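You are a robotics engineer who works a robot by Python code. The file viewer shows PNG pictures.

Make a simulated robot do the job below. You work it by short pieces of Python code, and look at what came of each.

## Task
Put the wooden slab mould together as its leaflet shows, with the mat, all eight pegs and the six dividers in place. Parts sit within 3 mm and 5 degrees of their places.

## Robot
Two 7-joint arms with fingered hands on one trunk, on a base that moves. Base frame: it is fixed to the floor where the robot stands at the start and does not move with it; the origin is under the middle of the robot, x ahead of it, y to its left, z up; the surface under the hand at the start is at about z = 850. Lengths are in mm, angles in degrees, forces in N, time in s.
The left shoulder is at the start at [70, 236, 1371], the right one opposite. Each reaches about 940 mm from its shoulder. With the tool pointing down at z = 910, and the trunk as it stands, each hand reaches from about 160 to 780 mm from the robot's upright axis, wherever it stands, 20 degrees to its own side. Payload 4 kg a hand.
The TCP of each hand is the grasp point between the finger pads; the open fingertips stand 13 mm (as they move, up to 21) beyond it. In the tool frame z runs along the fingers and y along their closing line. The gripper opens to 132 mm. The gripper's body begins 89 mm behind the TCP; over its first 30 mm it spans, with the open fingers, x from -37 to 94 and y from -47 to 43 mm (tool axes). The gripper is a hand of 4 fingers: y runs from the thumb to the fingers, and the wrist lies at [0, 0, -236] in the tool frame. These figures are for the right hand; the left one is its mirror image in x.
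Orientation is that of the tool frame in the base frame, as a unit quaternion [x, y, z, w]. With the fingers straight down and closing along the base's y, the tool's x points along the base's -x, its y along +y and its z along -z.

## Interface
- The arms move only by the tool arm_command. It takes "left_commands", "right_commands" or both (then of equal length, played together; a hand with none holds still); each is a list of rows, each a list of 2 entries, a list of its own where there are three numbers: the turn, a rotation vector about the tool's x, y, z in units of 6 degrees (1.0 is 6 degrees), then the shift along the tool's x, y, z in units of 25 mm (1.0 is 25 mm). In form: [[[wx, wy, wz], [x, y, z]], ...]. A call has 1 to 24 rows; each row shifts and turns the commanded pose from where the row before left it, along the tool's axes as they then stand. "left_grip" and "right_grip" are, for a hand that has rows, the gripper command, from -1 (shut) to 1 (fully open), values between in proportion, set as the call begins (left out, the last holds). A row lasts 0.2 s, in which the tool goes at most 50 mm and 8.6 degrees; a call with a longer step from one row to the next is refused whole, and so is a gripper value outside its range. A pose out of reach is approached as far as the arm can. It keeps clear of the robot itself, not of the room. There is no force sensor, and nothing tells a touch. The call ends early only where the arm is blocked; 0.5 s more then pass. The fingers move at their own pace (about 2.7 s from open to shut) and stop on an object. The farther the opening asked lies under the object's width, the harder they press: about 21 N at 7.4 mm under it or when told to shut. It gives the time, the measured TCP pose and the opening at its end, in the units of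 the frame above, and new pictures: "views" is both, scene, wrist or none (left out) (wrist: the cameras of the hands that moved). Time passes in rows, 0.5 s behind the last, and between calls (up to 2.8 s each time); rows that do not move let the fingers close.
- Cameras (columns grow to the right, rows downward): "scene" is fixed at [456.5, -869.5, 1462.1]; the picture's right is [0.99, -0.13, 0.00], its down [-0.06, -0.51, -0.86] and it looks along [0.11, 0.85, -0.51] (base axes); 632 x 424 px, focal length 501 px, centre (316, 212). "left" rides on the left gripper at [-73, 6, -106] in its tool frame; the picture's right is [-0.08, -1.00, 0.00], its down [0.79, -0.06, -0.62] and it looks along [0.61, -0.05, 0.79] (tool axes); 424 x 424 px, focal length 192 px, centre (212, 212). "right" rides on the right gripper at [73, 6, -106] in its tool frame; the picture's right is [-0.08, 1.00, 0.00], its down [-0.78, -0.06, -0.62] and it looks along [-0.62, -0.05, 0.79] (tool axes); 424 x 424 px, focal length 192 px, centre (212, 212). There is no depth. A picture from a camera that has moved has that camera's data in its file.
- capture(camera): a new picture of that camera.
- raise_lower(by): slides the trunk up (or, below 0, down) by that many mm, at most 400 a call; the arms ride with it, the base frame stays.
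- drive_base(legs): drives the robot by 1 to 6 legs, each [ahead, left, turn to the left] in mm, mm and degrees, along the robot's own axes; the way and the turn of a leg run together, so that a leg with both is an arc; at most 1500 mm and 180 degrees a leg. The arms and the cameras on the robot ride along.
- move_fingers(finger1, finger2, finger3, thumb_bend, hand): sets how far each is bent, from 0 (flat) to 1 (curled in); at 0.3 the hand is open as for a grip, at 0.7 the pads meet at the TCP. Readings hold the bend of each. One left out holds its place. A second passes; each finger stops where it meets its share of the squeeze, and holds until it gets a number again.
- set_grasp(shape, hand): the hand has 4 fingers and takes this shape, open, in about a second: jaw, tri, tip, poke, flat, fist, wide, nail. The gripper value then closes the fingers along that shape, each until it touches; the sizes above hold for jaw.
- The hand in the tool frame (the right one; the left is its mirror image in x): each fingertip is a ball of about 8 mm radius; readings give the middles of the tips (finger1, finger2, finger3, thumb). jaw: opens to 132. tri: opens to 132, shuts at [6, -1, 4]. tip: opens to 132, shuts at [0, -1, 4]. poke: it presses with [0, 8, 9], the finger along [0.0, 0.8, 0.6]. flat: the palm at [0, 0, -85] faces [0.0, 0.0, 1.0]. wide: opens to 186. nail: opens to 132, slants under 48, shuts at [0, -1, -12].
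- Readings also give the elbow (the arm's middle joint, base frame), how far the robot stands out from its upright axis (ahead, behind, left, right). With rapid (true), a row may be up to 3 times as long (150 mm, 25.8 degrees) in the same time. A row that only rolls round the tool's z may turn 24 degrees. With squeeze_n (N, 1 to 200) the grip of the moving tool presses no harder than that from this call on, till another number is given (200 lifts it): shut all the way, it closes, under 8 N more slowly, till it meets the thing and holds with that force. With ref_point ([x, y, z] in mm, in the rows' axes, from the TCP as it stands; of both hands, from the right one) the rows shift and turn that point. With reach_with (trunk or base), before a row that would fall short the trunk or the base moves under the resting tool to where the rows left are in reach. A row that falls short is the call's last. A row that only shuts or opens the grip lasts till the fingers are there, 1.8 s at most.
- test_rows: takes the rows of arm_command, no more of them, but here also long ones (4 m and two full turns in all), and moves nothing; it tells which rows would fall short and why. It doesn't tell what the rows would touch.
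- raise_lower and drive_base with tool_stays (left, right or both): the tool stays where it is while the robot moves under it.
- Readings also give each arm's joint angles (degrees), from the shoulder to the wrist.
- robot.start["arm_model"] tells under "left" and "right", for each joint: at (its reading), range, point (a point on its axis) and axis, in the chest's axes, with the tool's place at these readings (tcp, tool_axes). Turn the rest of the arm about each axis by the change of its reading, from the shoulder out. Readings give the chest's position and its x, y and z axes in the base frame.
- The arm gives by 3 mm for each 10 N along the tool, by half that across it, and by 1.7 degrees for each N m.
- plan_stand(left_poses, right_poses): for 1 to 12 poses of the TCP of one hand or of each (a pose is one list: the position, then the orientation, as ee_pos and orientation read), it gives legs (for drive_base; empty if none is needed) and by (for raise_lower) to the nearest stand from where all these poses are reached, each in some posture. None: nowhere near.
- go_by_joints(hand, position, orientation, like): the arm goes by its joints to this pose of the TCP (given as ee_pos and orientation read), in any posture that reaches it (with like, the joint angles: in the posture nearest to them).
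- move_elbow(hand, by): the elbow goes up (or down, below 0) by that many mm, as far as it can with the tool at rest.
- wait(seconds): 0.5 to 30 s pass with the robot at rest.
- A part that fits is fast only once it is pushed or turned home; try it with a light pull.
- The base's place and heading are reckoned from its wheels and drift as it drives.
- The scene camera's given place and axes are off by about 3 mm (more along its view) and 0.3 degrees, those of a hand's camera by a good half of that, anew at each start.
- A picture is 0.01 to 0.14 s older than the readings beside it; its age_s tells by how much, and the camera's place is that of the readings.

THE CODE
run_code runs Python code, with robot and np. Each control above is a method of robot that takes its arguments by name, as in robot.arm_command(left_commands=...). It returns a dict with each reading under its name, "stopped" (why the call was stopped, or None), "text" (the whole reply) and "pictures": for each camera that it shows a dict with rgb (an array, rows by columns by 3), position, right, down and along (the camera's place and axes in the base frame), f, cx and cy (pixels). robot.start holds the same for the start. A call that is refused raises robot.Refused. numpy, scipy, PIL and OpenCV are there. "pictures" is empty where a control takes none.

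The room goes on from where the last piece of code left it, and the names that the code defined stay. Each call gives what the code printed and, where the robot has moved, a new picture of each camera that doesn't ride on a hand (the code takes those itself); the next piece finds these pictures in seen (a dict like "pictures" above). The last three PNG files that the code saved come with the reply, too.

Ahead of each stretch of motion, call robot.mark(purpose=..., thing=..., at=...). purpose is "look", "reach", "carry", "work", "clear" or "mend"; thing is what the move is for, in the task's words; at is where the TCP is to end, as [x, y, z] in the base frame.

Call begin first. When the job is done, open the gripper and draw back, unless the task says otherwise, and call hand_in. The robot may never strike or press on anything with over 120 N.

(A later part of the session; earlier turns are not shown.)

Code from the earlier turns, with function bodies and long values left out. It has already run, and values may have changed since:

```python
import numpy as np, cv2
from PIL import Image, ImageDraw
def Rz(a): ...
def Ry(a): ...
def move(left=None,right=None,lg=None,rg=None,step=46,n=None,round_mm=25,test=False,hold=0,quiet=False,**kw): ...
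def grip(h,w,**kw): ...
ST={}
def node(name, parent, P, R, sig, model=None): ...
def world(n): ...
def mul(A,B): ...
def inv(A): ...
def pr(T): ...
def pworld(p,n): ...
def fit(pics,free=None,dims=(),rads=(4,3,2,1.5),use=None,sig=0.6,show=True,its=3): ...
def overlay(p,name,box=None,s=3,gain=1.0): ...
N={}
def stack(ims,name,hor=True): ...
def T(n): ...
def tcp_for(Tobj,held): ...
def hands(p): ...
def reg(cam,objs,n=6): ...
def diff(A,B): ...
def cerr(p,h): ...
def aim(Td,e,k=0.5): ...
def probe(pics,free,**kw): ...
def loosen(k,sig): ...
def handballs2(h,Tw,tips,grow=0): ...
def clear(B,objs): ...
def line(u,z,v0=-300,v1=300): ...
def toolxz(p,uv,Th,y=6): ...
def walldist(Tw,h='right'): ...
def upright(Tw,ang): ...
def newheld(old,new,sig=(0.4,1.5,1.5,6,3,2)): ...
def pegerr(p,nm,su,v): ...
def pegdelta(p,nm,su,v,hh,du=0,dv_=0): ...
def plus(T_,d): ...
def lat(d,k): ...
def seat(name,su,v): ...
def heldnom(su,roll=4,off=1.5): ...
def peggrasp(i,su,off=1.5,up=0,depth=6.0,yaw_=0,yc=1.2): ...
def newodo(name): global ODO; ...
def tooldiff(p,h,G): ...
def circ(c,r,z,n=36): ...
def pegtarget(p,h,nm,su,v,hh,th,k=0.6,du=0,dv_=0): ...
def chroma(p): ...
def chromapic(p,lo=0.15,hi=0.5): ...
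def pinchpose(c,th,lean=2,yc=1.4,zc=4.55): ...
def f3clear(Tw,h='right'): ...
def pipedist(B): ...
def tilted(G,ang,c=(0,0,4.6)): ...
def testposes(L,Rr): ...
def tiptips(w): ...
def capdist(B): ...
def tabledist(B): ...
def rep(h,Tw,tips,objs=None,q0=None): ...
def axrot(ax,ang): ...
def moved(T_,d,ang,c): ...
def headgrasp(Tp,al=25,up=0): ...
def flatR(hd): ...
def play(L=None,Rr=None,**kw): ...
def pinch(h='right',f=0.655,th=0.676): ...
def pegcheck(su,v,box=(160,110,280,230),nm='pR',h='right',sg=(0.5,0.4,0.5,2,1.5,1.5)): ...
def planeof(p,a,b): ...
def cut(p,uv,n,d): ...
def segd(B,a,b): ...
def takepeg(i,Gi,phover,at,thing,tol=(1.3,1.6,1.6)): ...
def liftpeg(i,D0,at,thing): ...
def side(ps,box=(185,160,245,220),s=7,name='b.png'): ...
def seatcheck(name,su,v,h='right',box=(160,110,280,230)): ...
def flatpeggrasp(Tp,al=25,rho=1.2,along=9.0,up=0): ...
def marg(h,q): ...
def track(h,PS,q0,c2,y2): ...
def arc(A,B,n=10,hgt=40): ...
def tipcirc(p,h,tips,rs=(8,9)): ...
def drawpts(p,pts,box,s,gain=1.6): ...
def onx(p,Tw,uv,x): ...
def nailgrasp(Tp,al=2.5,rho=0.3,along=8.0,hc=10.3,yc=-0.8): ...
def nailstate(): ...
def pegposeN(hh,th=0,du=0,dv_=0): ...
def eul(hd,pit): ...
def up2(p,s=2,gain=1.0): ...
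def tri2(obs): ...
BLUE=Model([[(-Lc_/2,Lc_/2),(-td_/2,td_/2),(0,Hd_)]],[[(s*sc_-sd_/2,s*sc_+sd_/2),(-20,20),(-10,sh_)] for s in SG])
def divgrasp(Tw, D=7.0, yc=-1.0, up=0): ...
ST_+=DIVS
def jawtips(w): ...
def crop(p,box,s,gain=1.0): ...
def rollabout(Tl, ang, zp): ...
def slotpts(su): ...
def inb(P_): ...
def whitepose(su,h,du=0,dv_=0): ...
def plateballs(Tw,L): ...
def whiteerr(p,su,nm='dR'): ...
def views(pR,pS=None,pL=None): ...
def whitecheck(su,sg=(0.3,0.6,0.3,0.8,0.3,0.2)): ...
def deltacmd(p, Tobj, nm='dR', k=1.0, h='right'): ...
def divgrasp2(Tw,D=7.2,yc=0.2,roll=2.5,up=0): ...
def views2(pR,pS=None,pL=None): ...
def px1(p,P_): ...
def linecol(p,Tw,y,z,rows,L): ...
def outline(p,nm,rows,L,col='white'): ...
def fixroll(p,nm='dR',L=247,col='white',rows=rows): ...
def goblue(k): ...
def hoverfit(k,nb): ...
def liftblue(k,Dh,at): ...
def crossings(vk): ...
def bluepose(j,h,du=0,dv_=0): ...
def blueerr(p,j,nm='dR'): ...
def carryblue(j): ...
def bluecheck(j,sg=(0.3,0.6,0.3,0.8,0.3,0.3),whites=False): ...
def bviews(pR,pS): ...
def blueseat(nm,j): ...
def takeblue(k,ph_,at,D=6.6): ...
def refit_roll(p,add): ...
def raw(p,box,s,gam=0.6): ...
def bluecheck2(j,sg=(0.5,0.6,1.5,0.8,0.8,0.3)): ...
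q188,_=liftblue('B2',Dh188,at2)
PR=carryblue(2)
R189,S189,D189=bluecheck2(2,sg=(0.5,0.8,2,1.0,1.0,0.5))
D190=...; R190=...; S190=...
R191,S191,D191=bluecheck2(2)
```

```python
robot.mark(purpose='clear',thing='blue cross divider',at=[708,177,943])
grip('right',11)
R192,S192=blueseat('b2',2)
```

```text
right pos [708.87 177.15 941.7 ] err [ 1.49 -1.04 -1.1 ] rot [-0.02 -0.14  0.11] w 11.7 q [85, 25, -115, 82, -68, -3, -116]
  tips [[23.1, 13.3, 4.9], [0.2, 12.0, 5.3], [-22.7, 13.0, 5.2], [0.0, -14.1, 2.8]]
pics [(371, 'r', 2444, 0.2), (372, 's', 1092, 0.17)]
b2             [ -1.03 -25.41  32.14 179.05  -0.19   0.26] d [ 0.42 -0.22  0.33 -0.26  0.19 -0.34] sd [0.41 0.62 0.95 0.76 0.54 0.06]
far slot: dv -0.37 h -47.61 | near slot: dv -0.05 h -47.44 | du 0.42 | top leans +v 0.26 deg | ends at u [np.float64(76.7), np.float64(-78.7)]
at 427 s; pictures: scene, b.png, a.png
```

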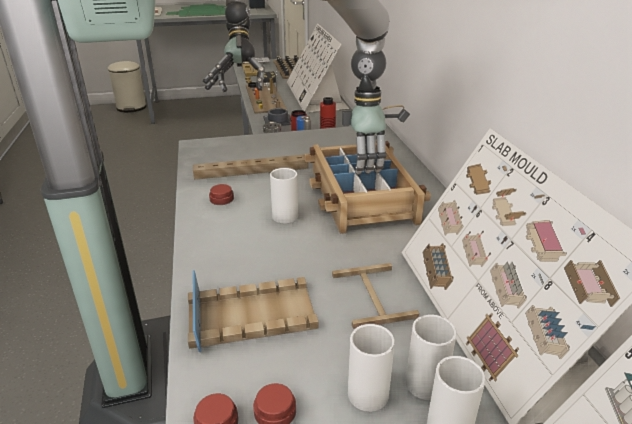

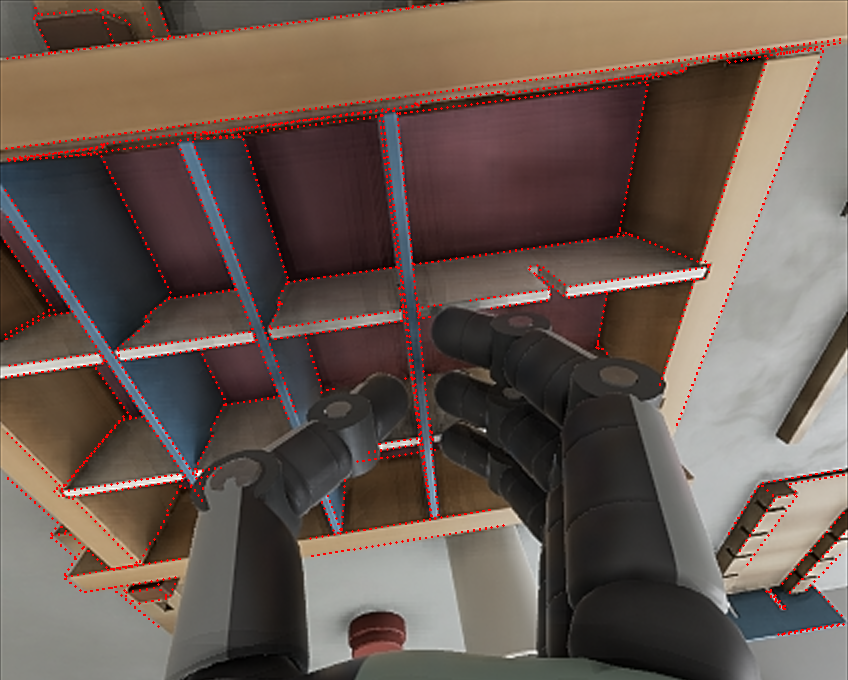

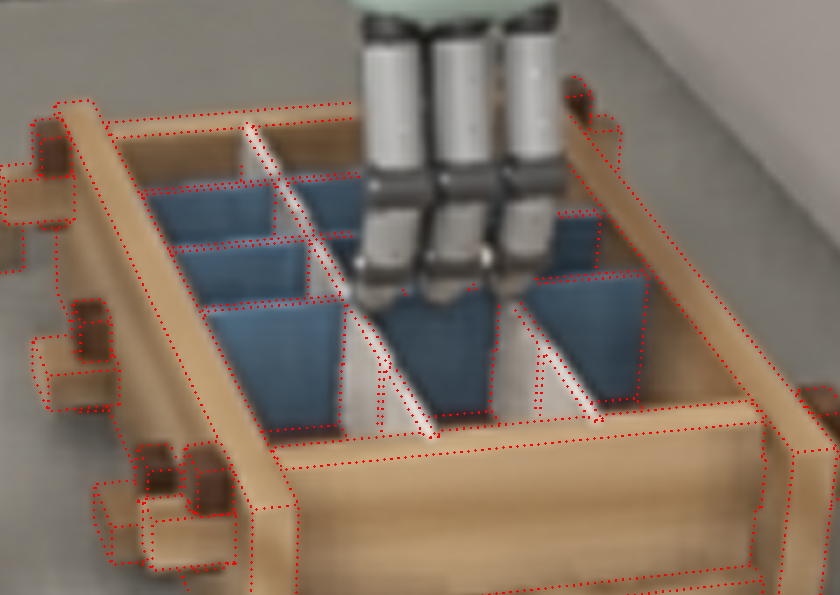

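```python
# lean of the last divider, from the picture taken when lifting its neighbour
def lean(k,ang):
    c=N[k]['P']+N[k]['R'][:,2]*8; Rr=Ry(ang); N[k]['P']=c+Rr@(N[k]['P']-c); N[k]['R']=Rr@N[k]['R']
lean('B1',-3.5); loosen('B1',[0.7,0.5,0.4,0.2,3,0.4]); fit([q188],free=['B1'],rads=(2.5,2,1.5,1.2))
overlay(q188,'a.png',box=(220,30,290,180),s=6)
print(world('B1'))
G,PR=goblue('B1'); print([np.round(P_[0]) for P_ in PR],G[0])
```

```text
pics [(361, 'r', 729, 0.19)]
B1             [-89.57  -0.05   5.1   89.74  -0.05  -4.47] d [-0.33 -0.14  0.02  0.05 -0.84 -0.07] sd [0.22 0.13 0.38 0.18 0.23 0.13]
(array([ 336.92, -201.84,  855.5 ]), array([[-0.08, -0.99, -0.08],
       [ 1.  , -0.08, -0.01],
       [ 0.  , -0.08,  1.  ]]))
17
['wN 18.5', 'b2 30.2', 'wN 30.9', 'wN 31.9', 'qNRe 30.6', 'qNRe 30.3', 'sideA 32.4', 'sideA 44.2', 'sideA 68.0', 'rack 99.5', 'rack 89.4', 'rack 84.2', 'rack 80.1', 'B1 60.6', 'B1 39.9', 'B1 22.1', 'B1 10.0']
[139, 129, 112, 99, 92, 90, 95, 104, 111, 128, 147, 171, 201, 235, 272, 295, 300]
every row is in reach
[array([707., 178., 960.]), array([699., 161., 974.]), array([684., 134., 974.]), array([670., 106., 974.]), array([656.,  79., 975.]), array([642.,  51., 975.]), array([627.,  24., 975.]), array([608.,  -4., 974.]), array([573., -29., 972.]), array([537., -53., 969.]), array([502., -78., 966.]), array([ 466., -102.,  963.]), array([ 431., -127.,  960.]), array([ 395., -151.,  957.]), array([ 359., -176.,  954.]), array([ 339., -194.,  937.]), array([ 334., -202.,  923.])] [ 334.13 -202.11  900.62]
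at 427 s; pictures: scene, a.png
```

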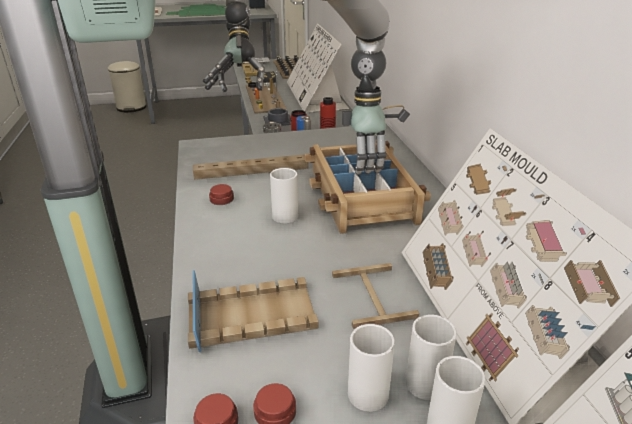

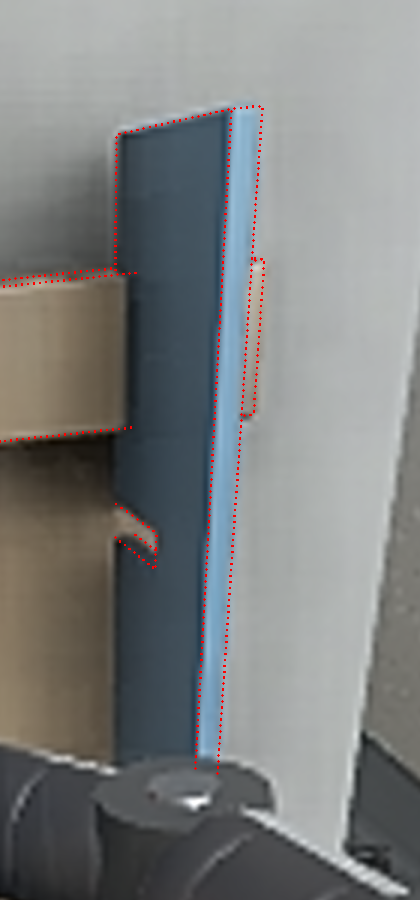

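```python
robot.mark(purpose='reach',thing='last blue cross divider in the rack',at=[335,-202,898])
play(None,PR)
p193=hoverfit('B1',[])
Gd=divgrasp2(world('B1'),D=10,yc=0.0,roll=4.5); Dx=mul(inv(Gd),world('B1')); print(Gd[0],Dx[0],np.degrees(Dx[1][1,2]))
```

```text
right pos [ 333.28 -201.39  921.9 ] err [-0.85  0.72 -0.72] rot [0.03 0.21 0.14] w 10.8 q [81, 115, -128, 122, -51, -19, -87]
pics [(373, 'r', 596, 0.18)]
right@431.50   [ 336.73 -200.39  923.12  -84.8    -0.11  175.4 ] d [ 1.42 -0.19  0.66 -0.1  -0.1  -0.08] sd [0.14 0.1  0.24 0.07 0.07 0.03]
B1             [-89.6    0.03   5.11  89.83  -0.11  -4.1 ] d [-0.04  0.08  0.01  0.06  0.37  0.09] sd [0.19 0.19 0.38 0.18 0.22 0.06]
[ 0.78  0.73  0.5  -0.11  0.09  0.15] [[23.1, 13.3, 4.9], [-0.2, 13.4, 4.8], [-22.7, 13.0, 5.2], [0.0, -14.1, 2.8]]
[ 334.55 -202.04  897.85] [-0.07 -5.66 42.03] 8.569941222995983
at 431 s; pictures: scene, b.png
```

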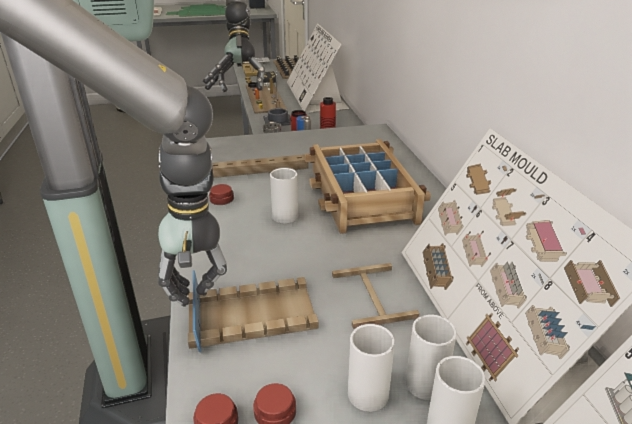

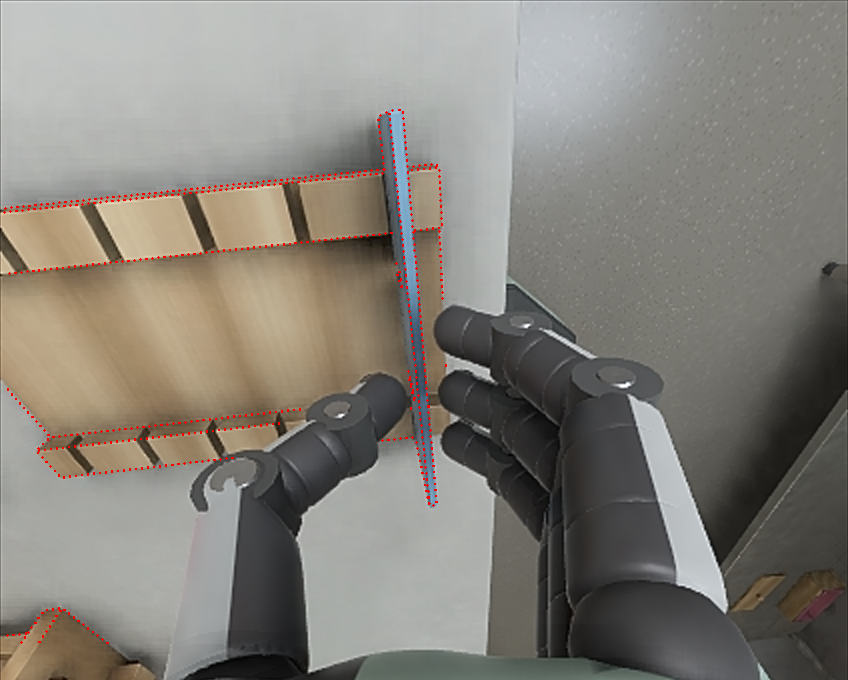

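```python
at3=[round(float(x)) for x in bluepose(3,7)[0]+[0,0,42]]; print(at3)
G0=plus(divgrasp2(world('B1'),D=10.2,yc=0.0,roll=4.5),[1.0,0,0]); G=aim(G0,cerr(p193,'right'),0.55)
move(right=[plus(G,[0,0,15]),plus(G,[0,0,6]),G],n=3,round_mm=0)
p194=reg('right',ST_); fit([p194],free=hands(p194)[1:],show=False); e=diff(pworld(p194,'right'),G0); print('off',e,probe([p194],['B1']),ST['right_fingertips'])
Dh194=mul(inv(pworld(p194,'right')),world('B1')); print(Dh194[0]); overlay(p194,'b.png',s=2)
if abs(e[0])<2.2 and abs(e[1])<3 and 40<Dh194[0][2]<43.6:
    q194,_=liftblue('B1',(Dh194[0]+[0,0,0.5],Dh194[1]),at3)
    print(T('dR')[0],'roll %.2f'%np.degrees(T('dR')[1][1,2])); overlay(q194,'c.png',s=2)
else: print('not closed')
```

```text
[711, 128, 979]
right pos [ 334.79 -200.49  897.  ] err [-0.34  1.94 -0.38] rot [-0.03  0.26  0.13] w 10.8 q [75, 109, -131, 119, -42, -18, -86]
off [ 0.75  1.45 -0.59 -0.22  0.18  0.1 ] {'B1': array([ 0.02, -0.12, -0.13, -0.01, -0.08,  0.1 ])} [[23.1, 13.3, 4.9], [-0.2, 13.4, 4.8], [-22.7, 13.0, 5.2], [0.0, -14.1, 2.8]]
[ 1.08 -3.86 41.38]
right pos [ 334.69 -200.29  897.4 ] err [-0.44  2.14  0.02] rot [-0.03  0.26  0.13] w 0.0 q [75, 109, -131, 119, -42, -18, -86]
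  tips [[22.6, 6.9, 6.0], [0.0, 7.5, 5.1], [-22.9, 8.1, 6.8], [0.4, -9.4, 4.7]]
right pos [ 340.58 -201.32  959.4 ] err [-0.55 -0.89  0.02] rot [-0.02  0.09  0.13] w 0.0 q [73, 117, -116, 126, -55, -16, -83]
[[23.2, 7.4, 5.5], [0.1, 6.4, 4.1], [-23.0, 7.0, 5.1], [0.5, -8.7, 2.7]] 0.0
pics [(375, 'r', 674, 0.18), (376, 's', 1106, 0.17)]
dR             [  1.15  -2.76  40.83 179.94   1.06 171.34] d [ 0.08 -1.2  -0.21  2.63 -0.74 -0.12] sd [0.38 0.1  0.54 0.1  0.41 0.08]
[ 1.15 -2.76 40.83] roll 8.63
at 435 s; pictures: scene, b.png, a.png, c.png
```

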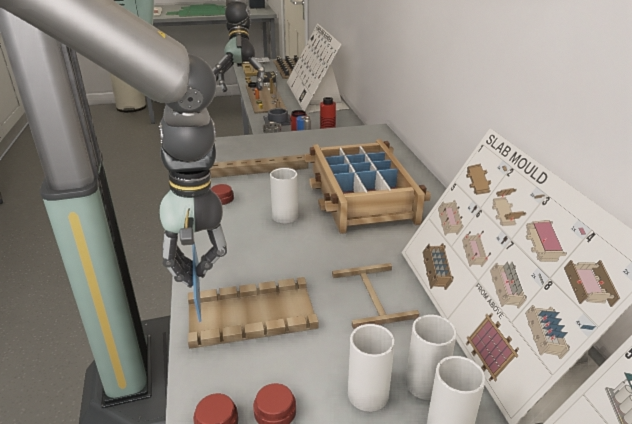

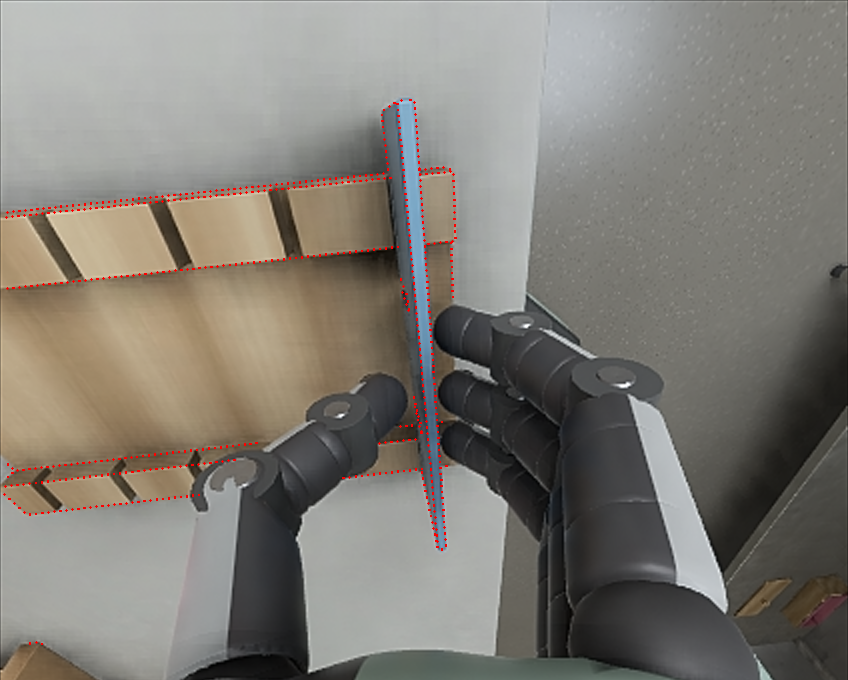

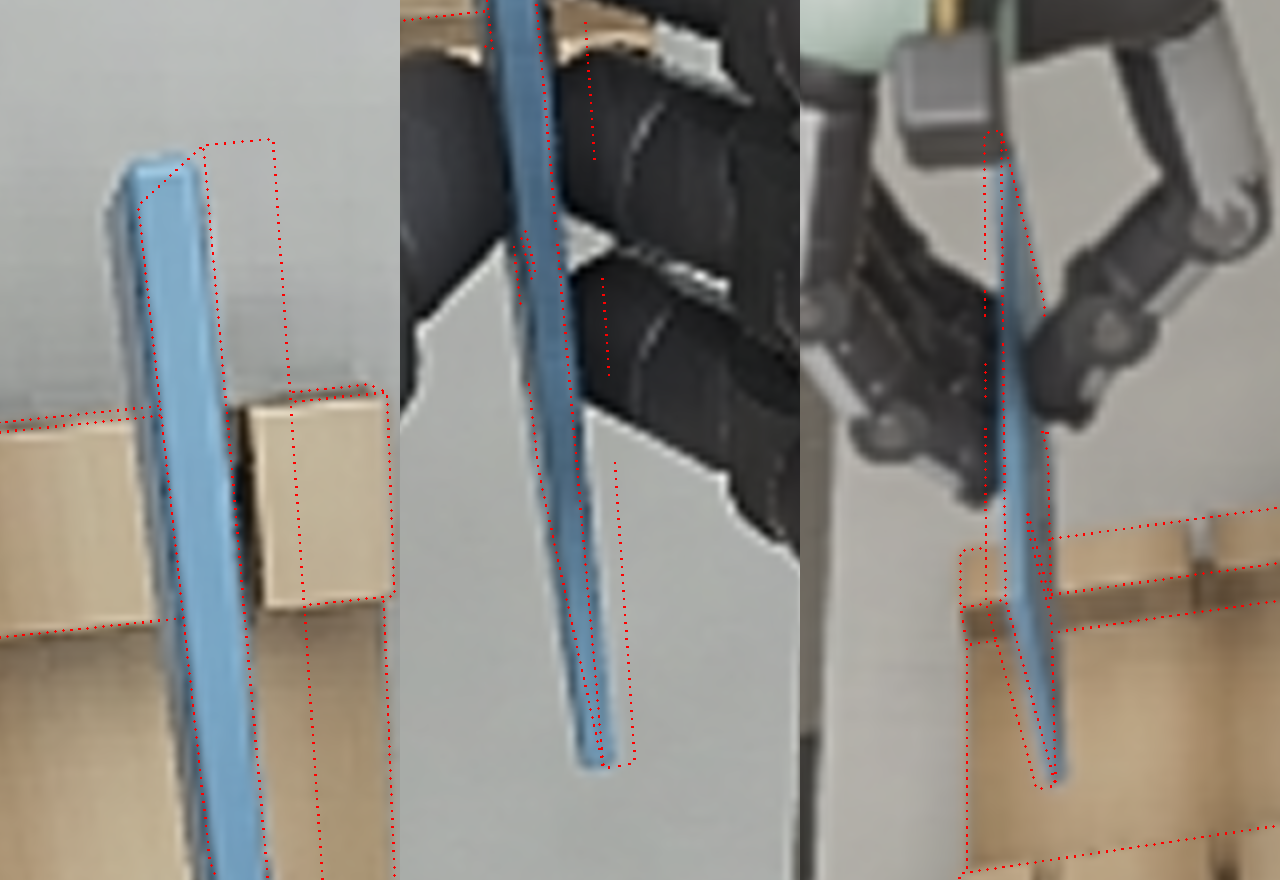

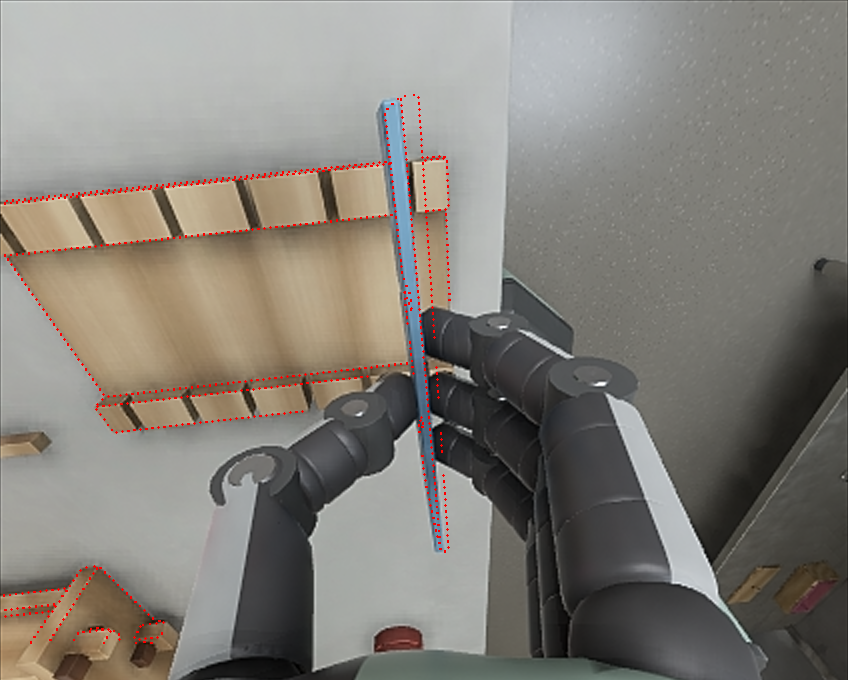

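```python
P_,R_=T('dR'); Dr=rollabout((P_,R_),7.0-np.degrees(R_[1,2]),4.5); P_=Dr[0].copy(); P_[1]=-4.8
node('dR','right',P_,Rz(-0.6)@Dr[1],[1.0,1.5,1.0,1.5,1,1],BLUE)
s194=reg('scene',ST_+['dR'])
fit([q194,s194],free=['dR'],rads=(2,1.5,1.2,1.2))
print(T('dR')[0],'roll %.2f'%np.degrees(T('dR')[1][1,2]))
c=px1(s194,pworld(s194,'dR')[0])[0].astype(int); ims=[]
for p,box,s in ((q194,(175,30,225,140),8),(q194,(195,180,245,290),8),(s194,(c[0]-30,c[1]-65,c[0]+30,c[1]+45),8)):
    overlay(p,'a.png',box=tuple(int(b) for b in box),s=s); ims.append(Image.open('a.png').copy())
stack(ims,'a.png')
PR=carryblue(3); print([np.round(P_[0]) for P_ in PR])
```

```text
pics [(375, 'r', 771, 0.15), (377, 's', 1124, 0.17)]
dR             [  0.85  -4.48  41.03 179.36   1.03 172.86] d [-0.31  0.32  0.22  0.11  0.02 -0.  ] sd [0.27 0.1  0.48 0.1  0.37 0.05]
[ 0.85 -4.48 41.03] roll 7.11
20
['rack 87.8/rack 56.8/p264/l385', 'rack 99.8/rack 69.8/p249/l369', 'rack 105.0/rack 75.5/p223/l341', 'rack 106.4/rack 77.7/p195/l312', 'rack 107.8/rack 78.9/p168/l284', 'rack 109.2/rack 80.2/p143/l253', 'rack 111.7/rack 83.1/p120/l215', 'sideA 115.3/rack 98.9/p99/l179', 'sideA 90.8/endR 92.7/p83/l144', 'sideA 73.3/sideA 62.0/p74/l111', 'sideA 61.8/sideA 36.0/p73/l82', 'sideA 54.9/qNRe 23.8/p73/l69', 'sideA 52.8/qNRe 20.6/p71/l77', 'endR 51.7/qNRe 20.1/p72/l96', 'wN 51.0/wN 22.6/p76/l119', 'wN 51.3/wF 21.6/p82/l146', 'wN 50.0/wF 21.1/p89/l156', 'wN 49.8/wF 21.0/p93/l161', 'wN 40.8/wF 12.1/p93/l159', 'wN 35.8/wF 7.3/p93/l157']
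wall 132.81037638194232
every row is in reach
[array([ 351., -195.,  966.]), array([ 371., -185.,  979.]), array([ 400., -166.,  984.]), array([ 429., -145.,  986.]), array([ 459., -125.,  987.]), array([ 488., -104.,  989.]), array([517., -83., 990.]), array([546., -63., 991.]), array([576., -42., 993.]), array([605., -22., 994.]), array([634.,  -1., 995.]), array([655.,  21., 996.]), array([666.,  42., 995.]), array([676.,  62., 994.]), array([686.,  83., 994.]), array([697., 104., 993.]), array([705., 120., 993.]), array([709., 129., 992.]), array([709., 129., 983.]), array([709., 129., 978.])]
at 435 s; pictures: scene, a.png
```

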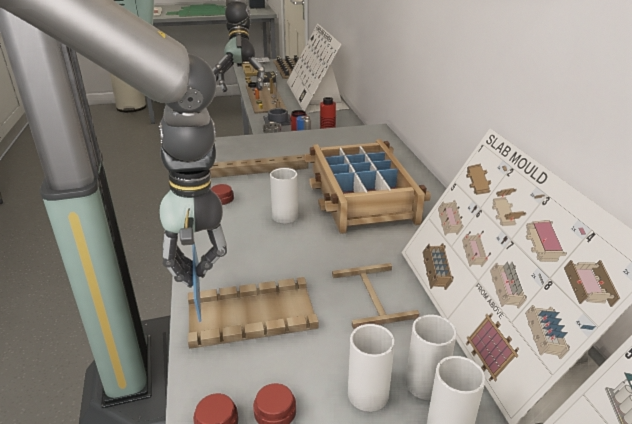

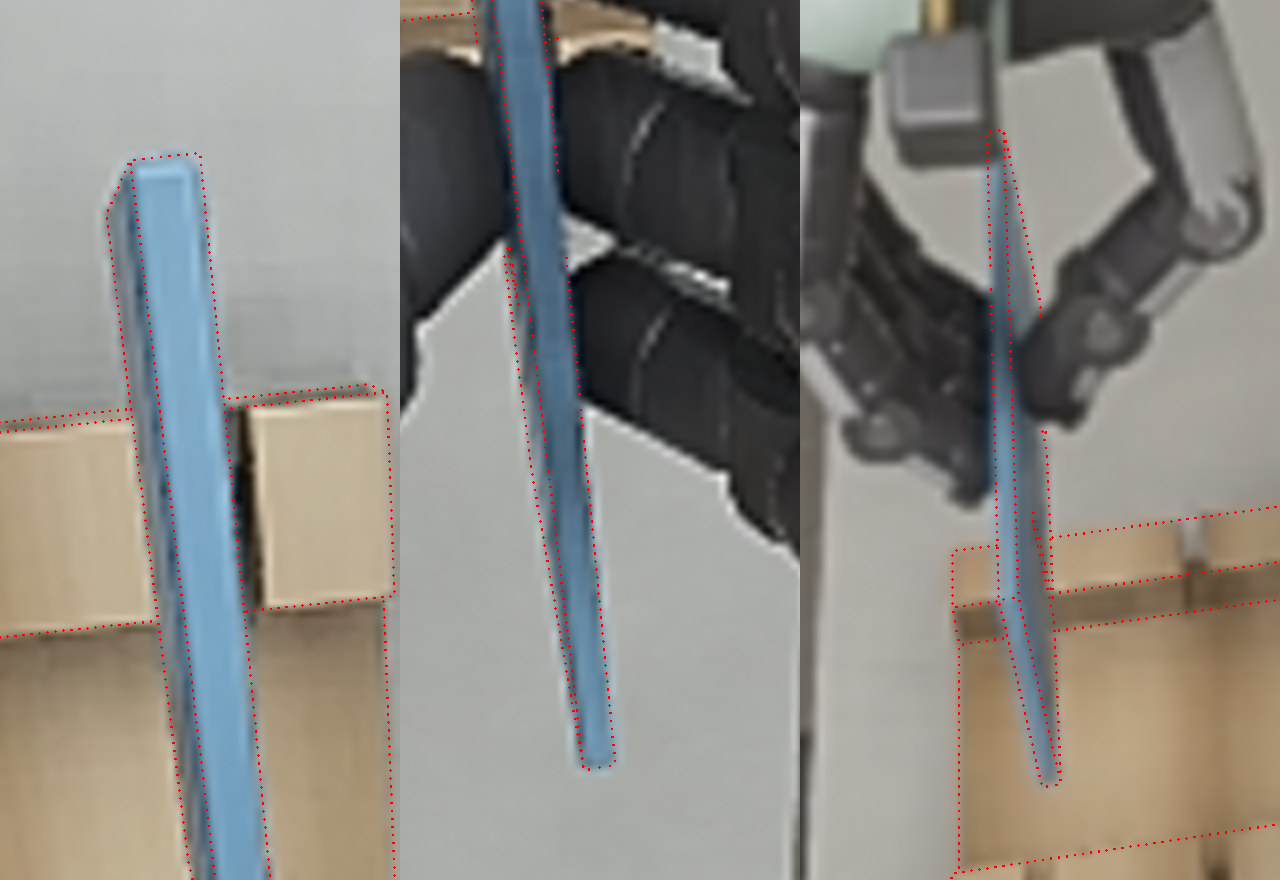

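```python
print(clear(handballs2('right',tcp_for(bluepose(3,-28),'dR'),ST['right_fingertips']),[k for k in ST_ if k not in ('wF','wN')]))
robot.mark(purpose='carry',thing='last blue cross divider into the slots of the white dividers',at=[709,129,943])
play(None,PR)
R195,S195,D195=bluecheck2(3,sg=(0.5,0.8,2,1.0,1.0,0.5)); bviews(R195,S195); overlay(R195,'b.png',s=2)
```

```text
b2 19.7
right pos [710.53 128.94 977.6 ] err [ 1.33  0.37 -0.71] rot [-0.25  0.04 -0.2 ] w 0.0 q [89, 32, -114, 89, -71, -4, -118]
in hand [ 1.02 -4.97 40.81] roll 7.43 pitch -0.73 cerr [ 1.22  0.62 -0.59 -0.24  0.01 -0.07]
far slot: dv 1.08 h 6.67 | near slot: dv 0.66 h 6.48 | du 1.42 | top leans +v -0.08 deg | ends at u [np.float64(77.5), np.float64(-77.9)]
[[22.5, 6.0, 5.2], [0.1, 6.4, 4.1], [-23.0, 7.0, 5.1], [0.5, -8.7, 2.7]]
at 440 s; pictures: scene, a.png, b.png
```

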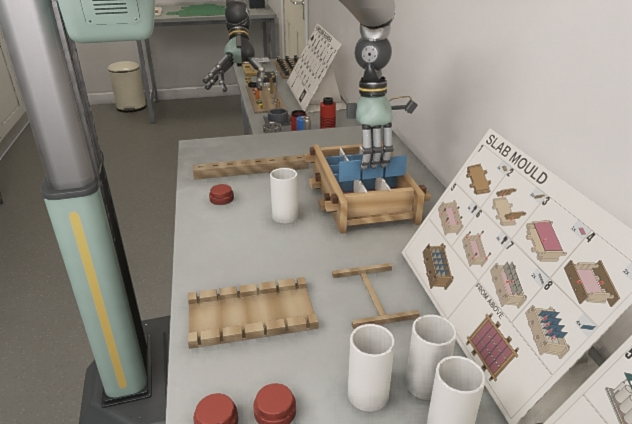

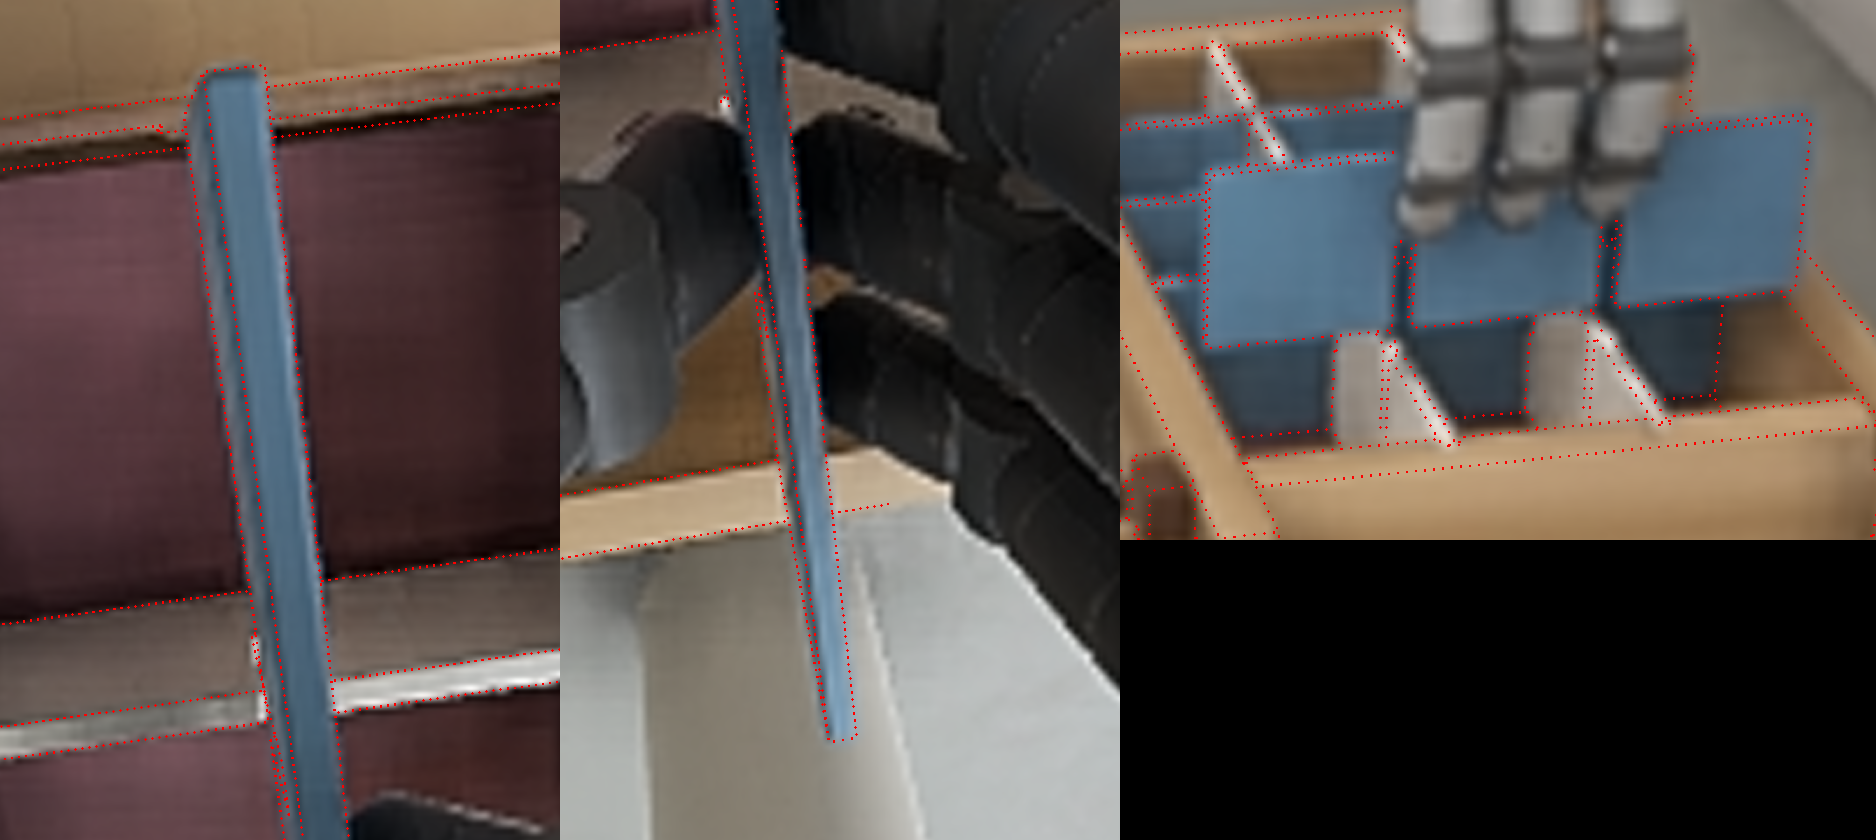

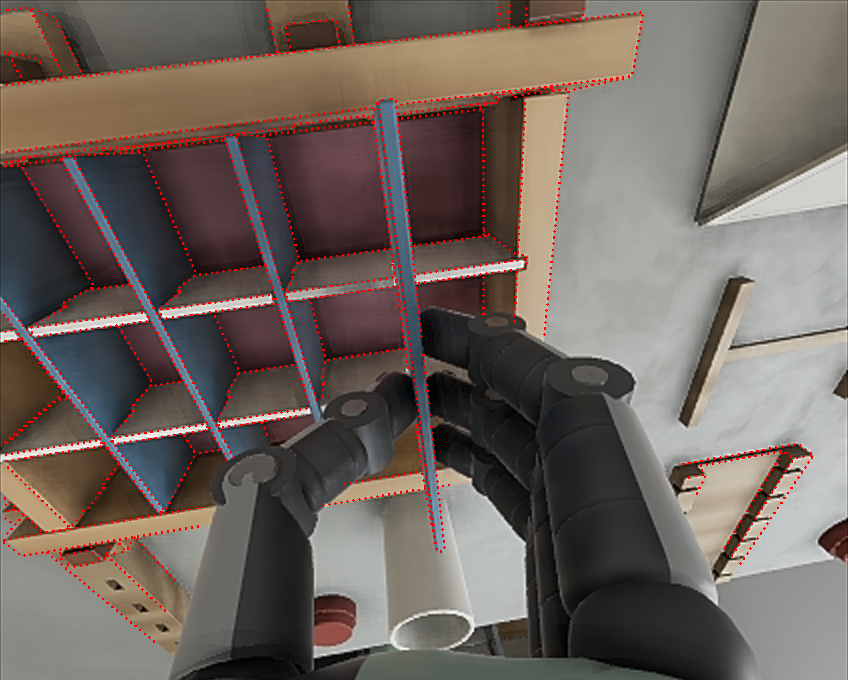

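```python
move(right=[deltacmd(R195,bluepose(3,2.5,du=1.0),k=0.65)],n=2,round_mm=0)
R196,S196,D196=bluecheck2(3)
if abs(D196[0][1])<0.8 and 0.3<-D196[0][0]<2.5:
    move(right=[deltacmd(R196,bluepose(3,-5,du=1.0),k=0.85)],n=2,round_mm=0)
    R196,S196,D196=bluecheck2(3)
    if D196[0][2]<-2.5 and abs(D196[0][1])<1.5:
        move(right=[deltacmd(R196,bluepose(3,-20,du=0.5),k=0.7)],n=3,round_mm=0)
        R196,S196,D196=bluecheck2(3)
bviews(R196,S196)
```

```text
right pos [710.22 127.64 974.5 ] err [ 0.81 -0.34  0.47] rot [-0.07 -0.17  0.27] w 0.0 q [89, 33, -115, 88, -71, -5, -118]
in hand [ 1.09 -4.96 40.23] roll 7.45 pitch -0.62 cerr [ 0.33 -0.57  0.17 -0.14 -0.21  0.4 ]
far slot: dv -0.64 h 3.79 | near slot: dv -1.04 h 3.47 | du 0.70 | top leans +v -0.02 deg | ends at u [np.float64(76.8), np.float64(-78.7)]
[[22.5, 6.0, 5.2], [0.1, 6.4, 4.1], [-23.0, 7.0, 5.1], [0.5, -8.7, 2.7]]
at 441 s; pictures: scene, a.png
```

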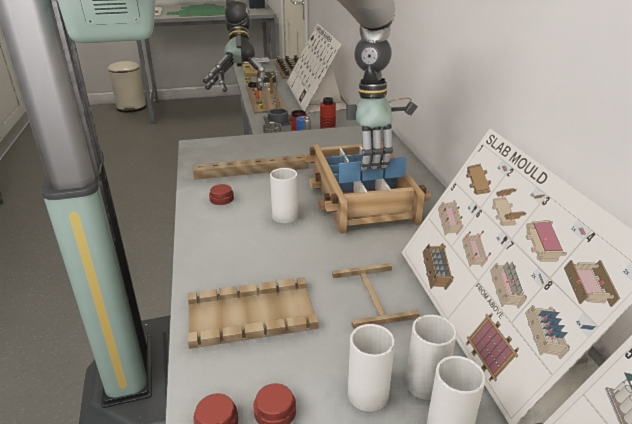

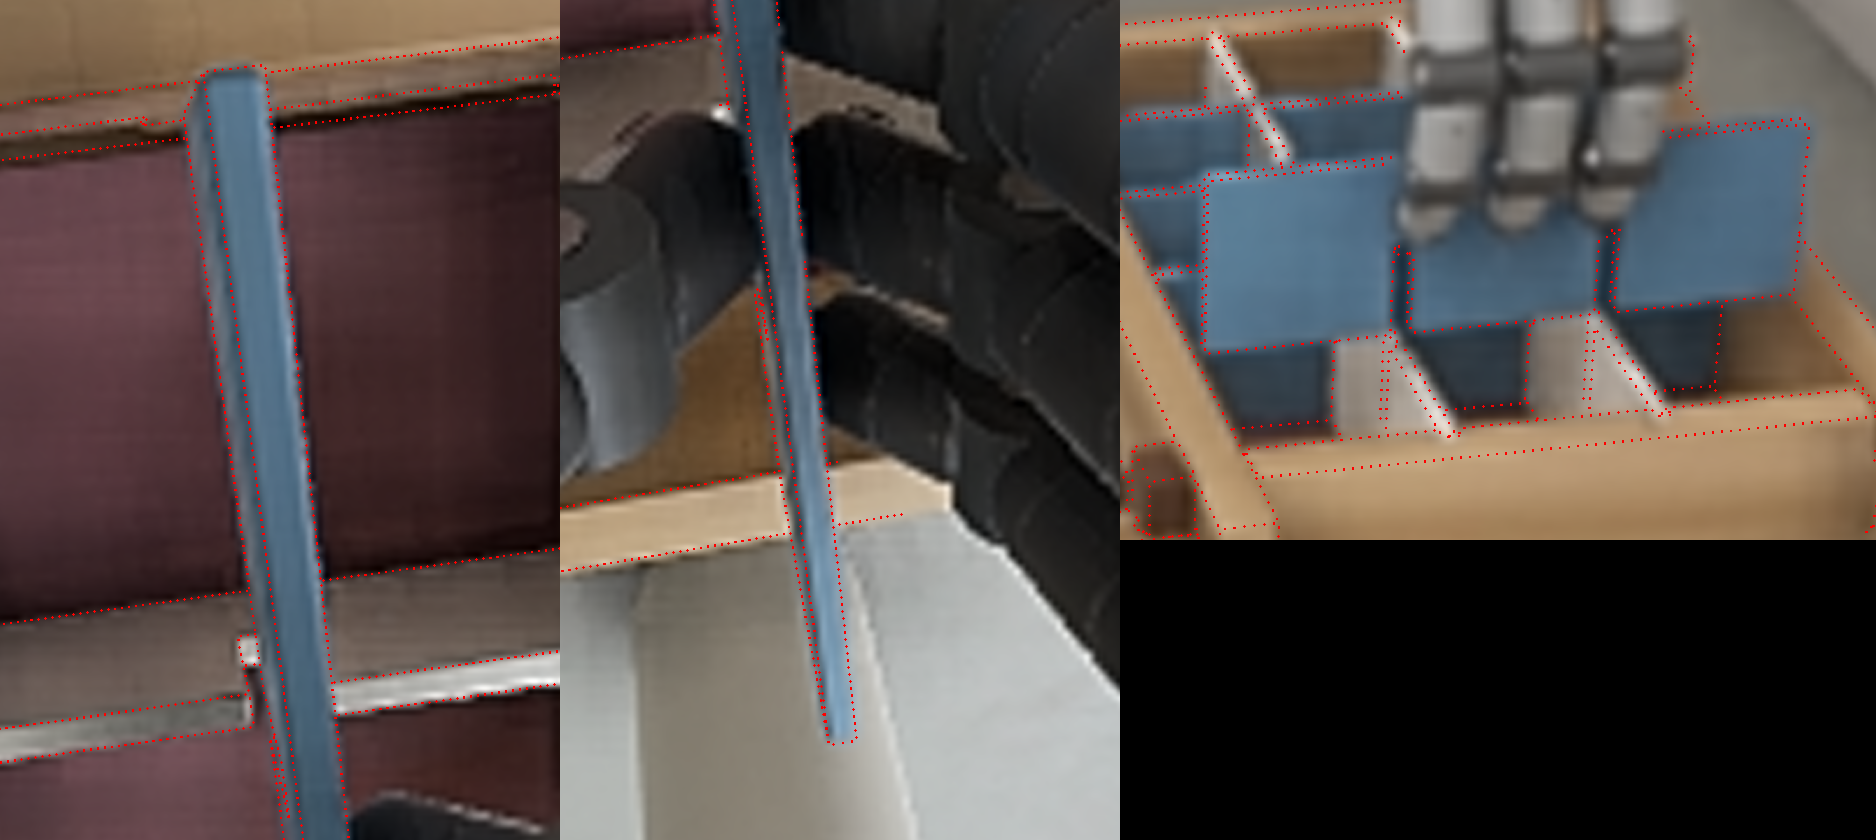

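```python
move(right=[deltacmd(R196,bluepose(3,1.5,du=0.8),k=0.8),deltacmd(R196,bluepose(3,-5,du=0.8),k=0.8)],n=3,round_mm=0)
R197,S197,D197=bluecheck2(3)
if D197[0][2]<-2.8 and abs(D197[0][1])<1.5 and T('dR')[0][2]>39:
    move(right=[deltacmd(R197,bluepose(3,-20,du=0.5),k=0.7)],n=3,round_mm=0)
    R197,S197,D197=bluecheck2(3)
bviews(R197,S197)
```

```text
right pos [709.83 129.45 966.2 ] err [0.06 0.68 0.76] rot [-0.12  0.08  0.12] w 0.0 q [88, 32, -115, 87, -70, -4, -118]
in hand [ 1.14 -4.97 40.65] roll 7.47 pitch -0.61 cerr [-0.19  0.4   0.41 -0.09  0.03  0.24]
far slot: dv 0.85 h -5.23 | near slot: dv 0.88 h -5.05 | du 0.32 | top leans +v -0.06 deg | ends at u [np.float64(76.4), np.float64(-79.0)]
[[22.5, 6.0, 5.2], [0.1, 6.4, 4.1], [-23.0, 7.0, 5.1], [0.5, -8.7, 2.7]]
right pos [708.93 128.45 951.4 ] err [-0.88  0.38  0.7 ] rot [-0.03 -0.19  0.04] w 0.0 q [86, 31, -115, 86, -69, -6, -118]
in hand [ 0.99 -5.13 41.18] roll 7.42 pitch -0.78 cerr [-0.95  1.26  0.86 -0.12 -0.26  0.16]
far slot: dv 0.89 h -19.90 | near slot: dv 1.26 h -20.05 | du -0.19 | top leans +v 0.12 deg | ends at u [np.float64(75.9), np.float64(-79.5)]
[[22.5, 6.0, 5.2], [0.1, 6.4, 4.1], [-23.0, 7.0, 5.1], [0.5, -8.7, 2.7]]
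at 443 s; pictures: scene, a.png
```

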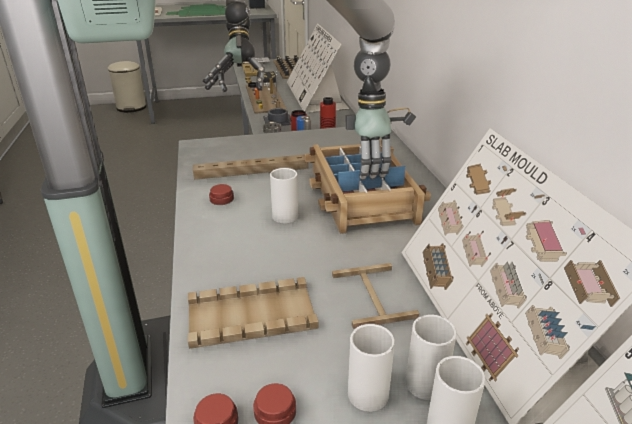

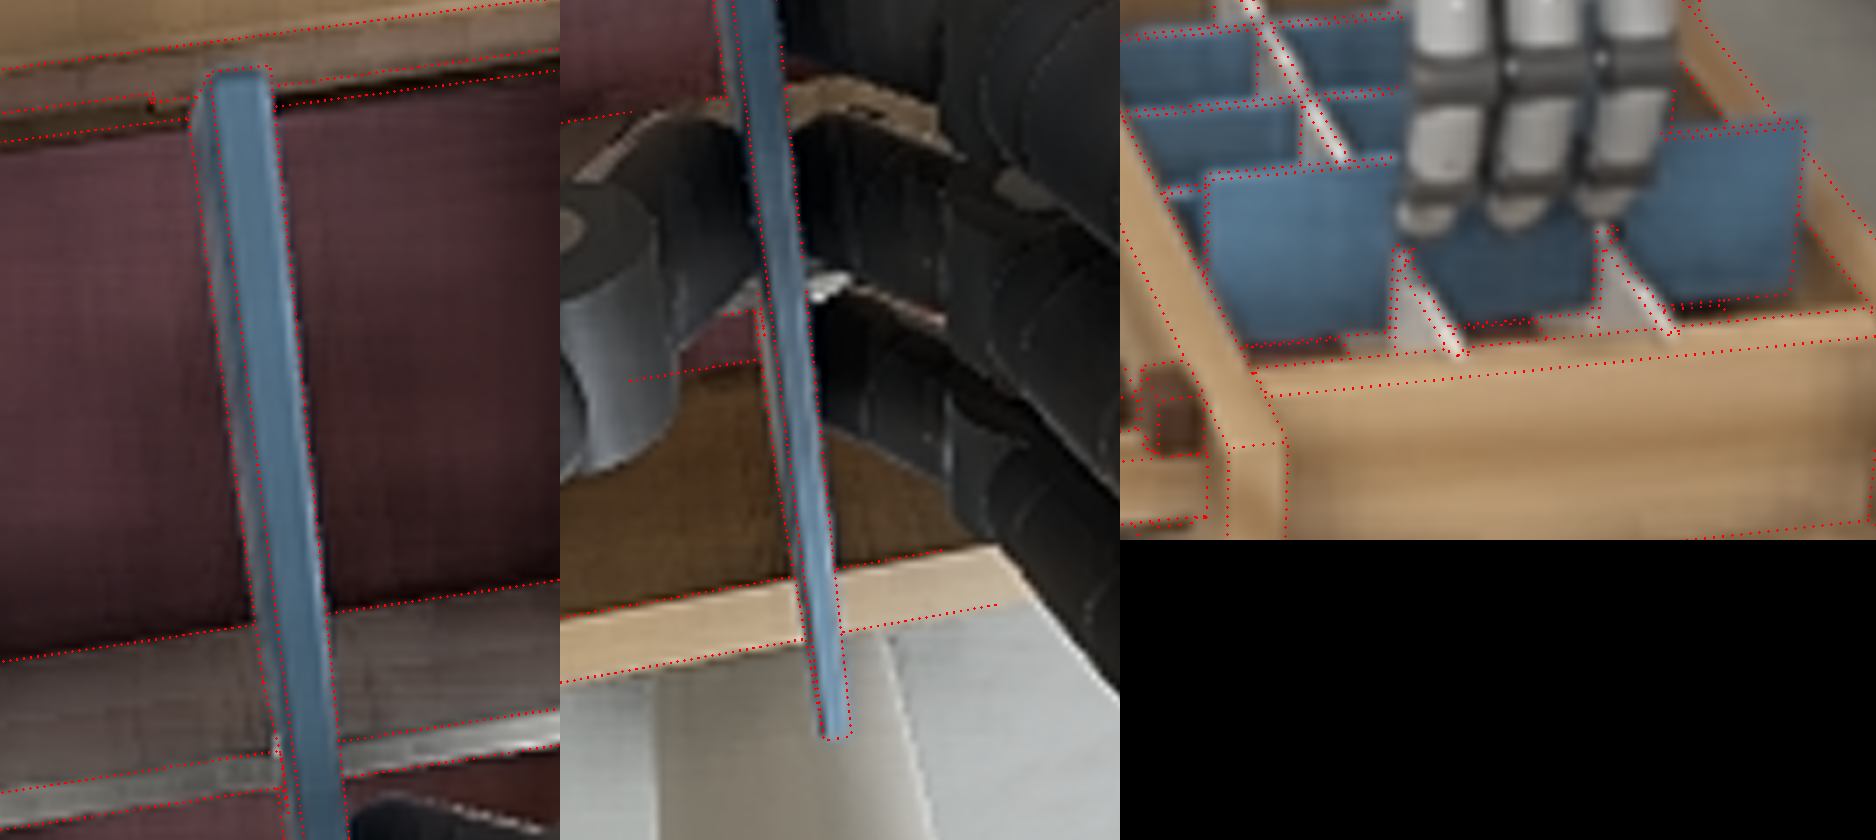

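```python
move(right=[deltacmd(R197,bluepose(3,-22.3,du=0.3),k=0.8)],n=2,round_mm=0)
R198,S198,D198=bluecheck2(3)
if abs(D198[0][1])<0.6 and abs(D198[0][0])<0.8:
    move(right=[deltacmd(R198,bluepose(3,-27.8,du=0.3),k=0.9)],n=2,round_mm=0)
    R198,S198,D198=bluecheck2(3)
bviews(R198,S198)
```

```text
right pos [711.42 126.74 948.2 ] err [ 1.12 -0.46 -0.35] rot [-0.25 -0.16  0.07] w 0.0 q [86, 31, -116, 85, -68, -6, -119]
in hand [ 1.04 -5.29 42.34] roll 7.53 pitch -1.44 cerr [-0.05  0.3   0.42 -0.27 -0.29  0.19]
far slot: dv -0.87 h -24.00 | near slot: dv -0.87 h -23.45 | du 1.08 | top leans +v 0.06 deg | ends at u [np.float64(77.2), np.float64(-78.3)]
[[22.5, 6.0, 5.2], [0.1, 6.4, 4.1], [-23.0, 7.0, 5.1], [0.5, -8.7, 2.7]]
at 443 s; pictures: scene, a.png
```

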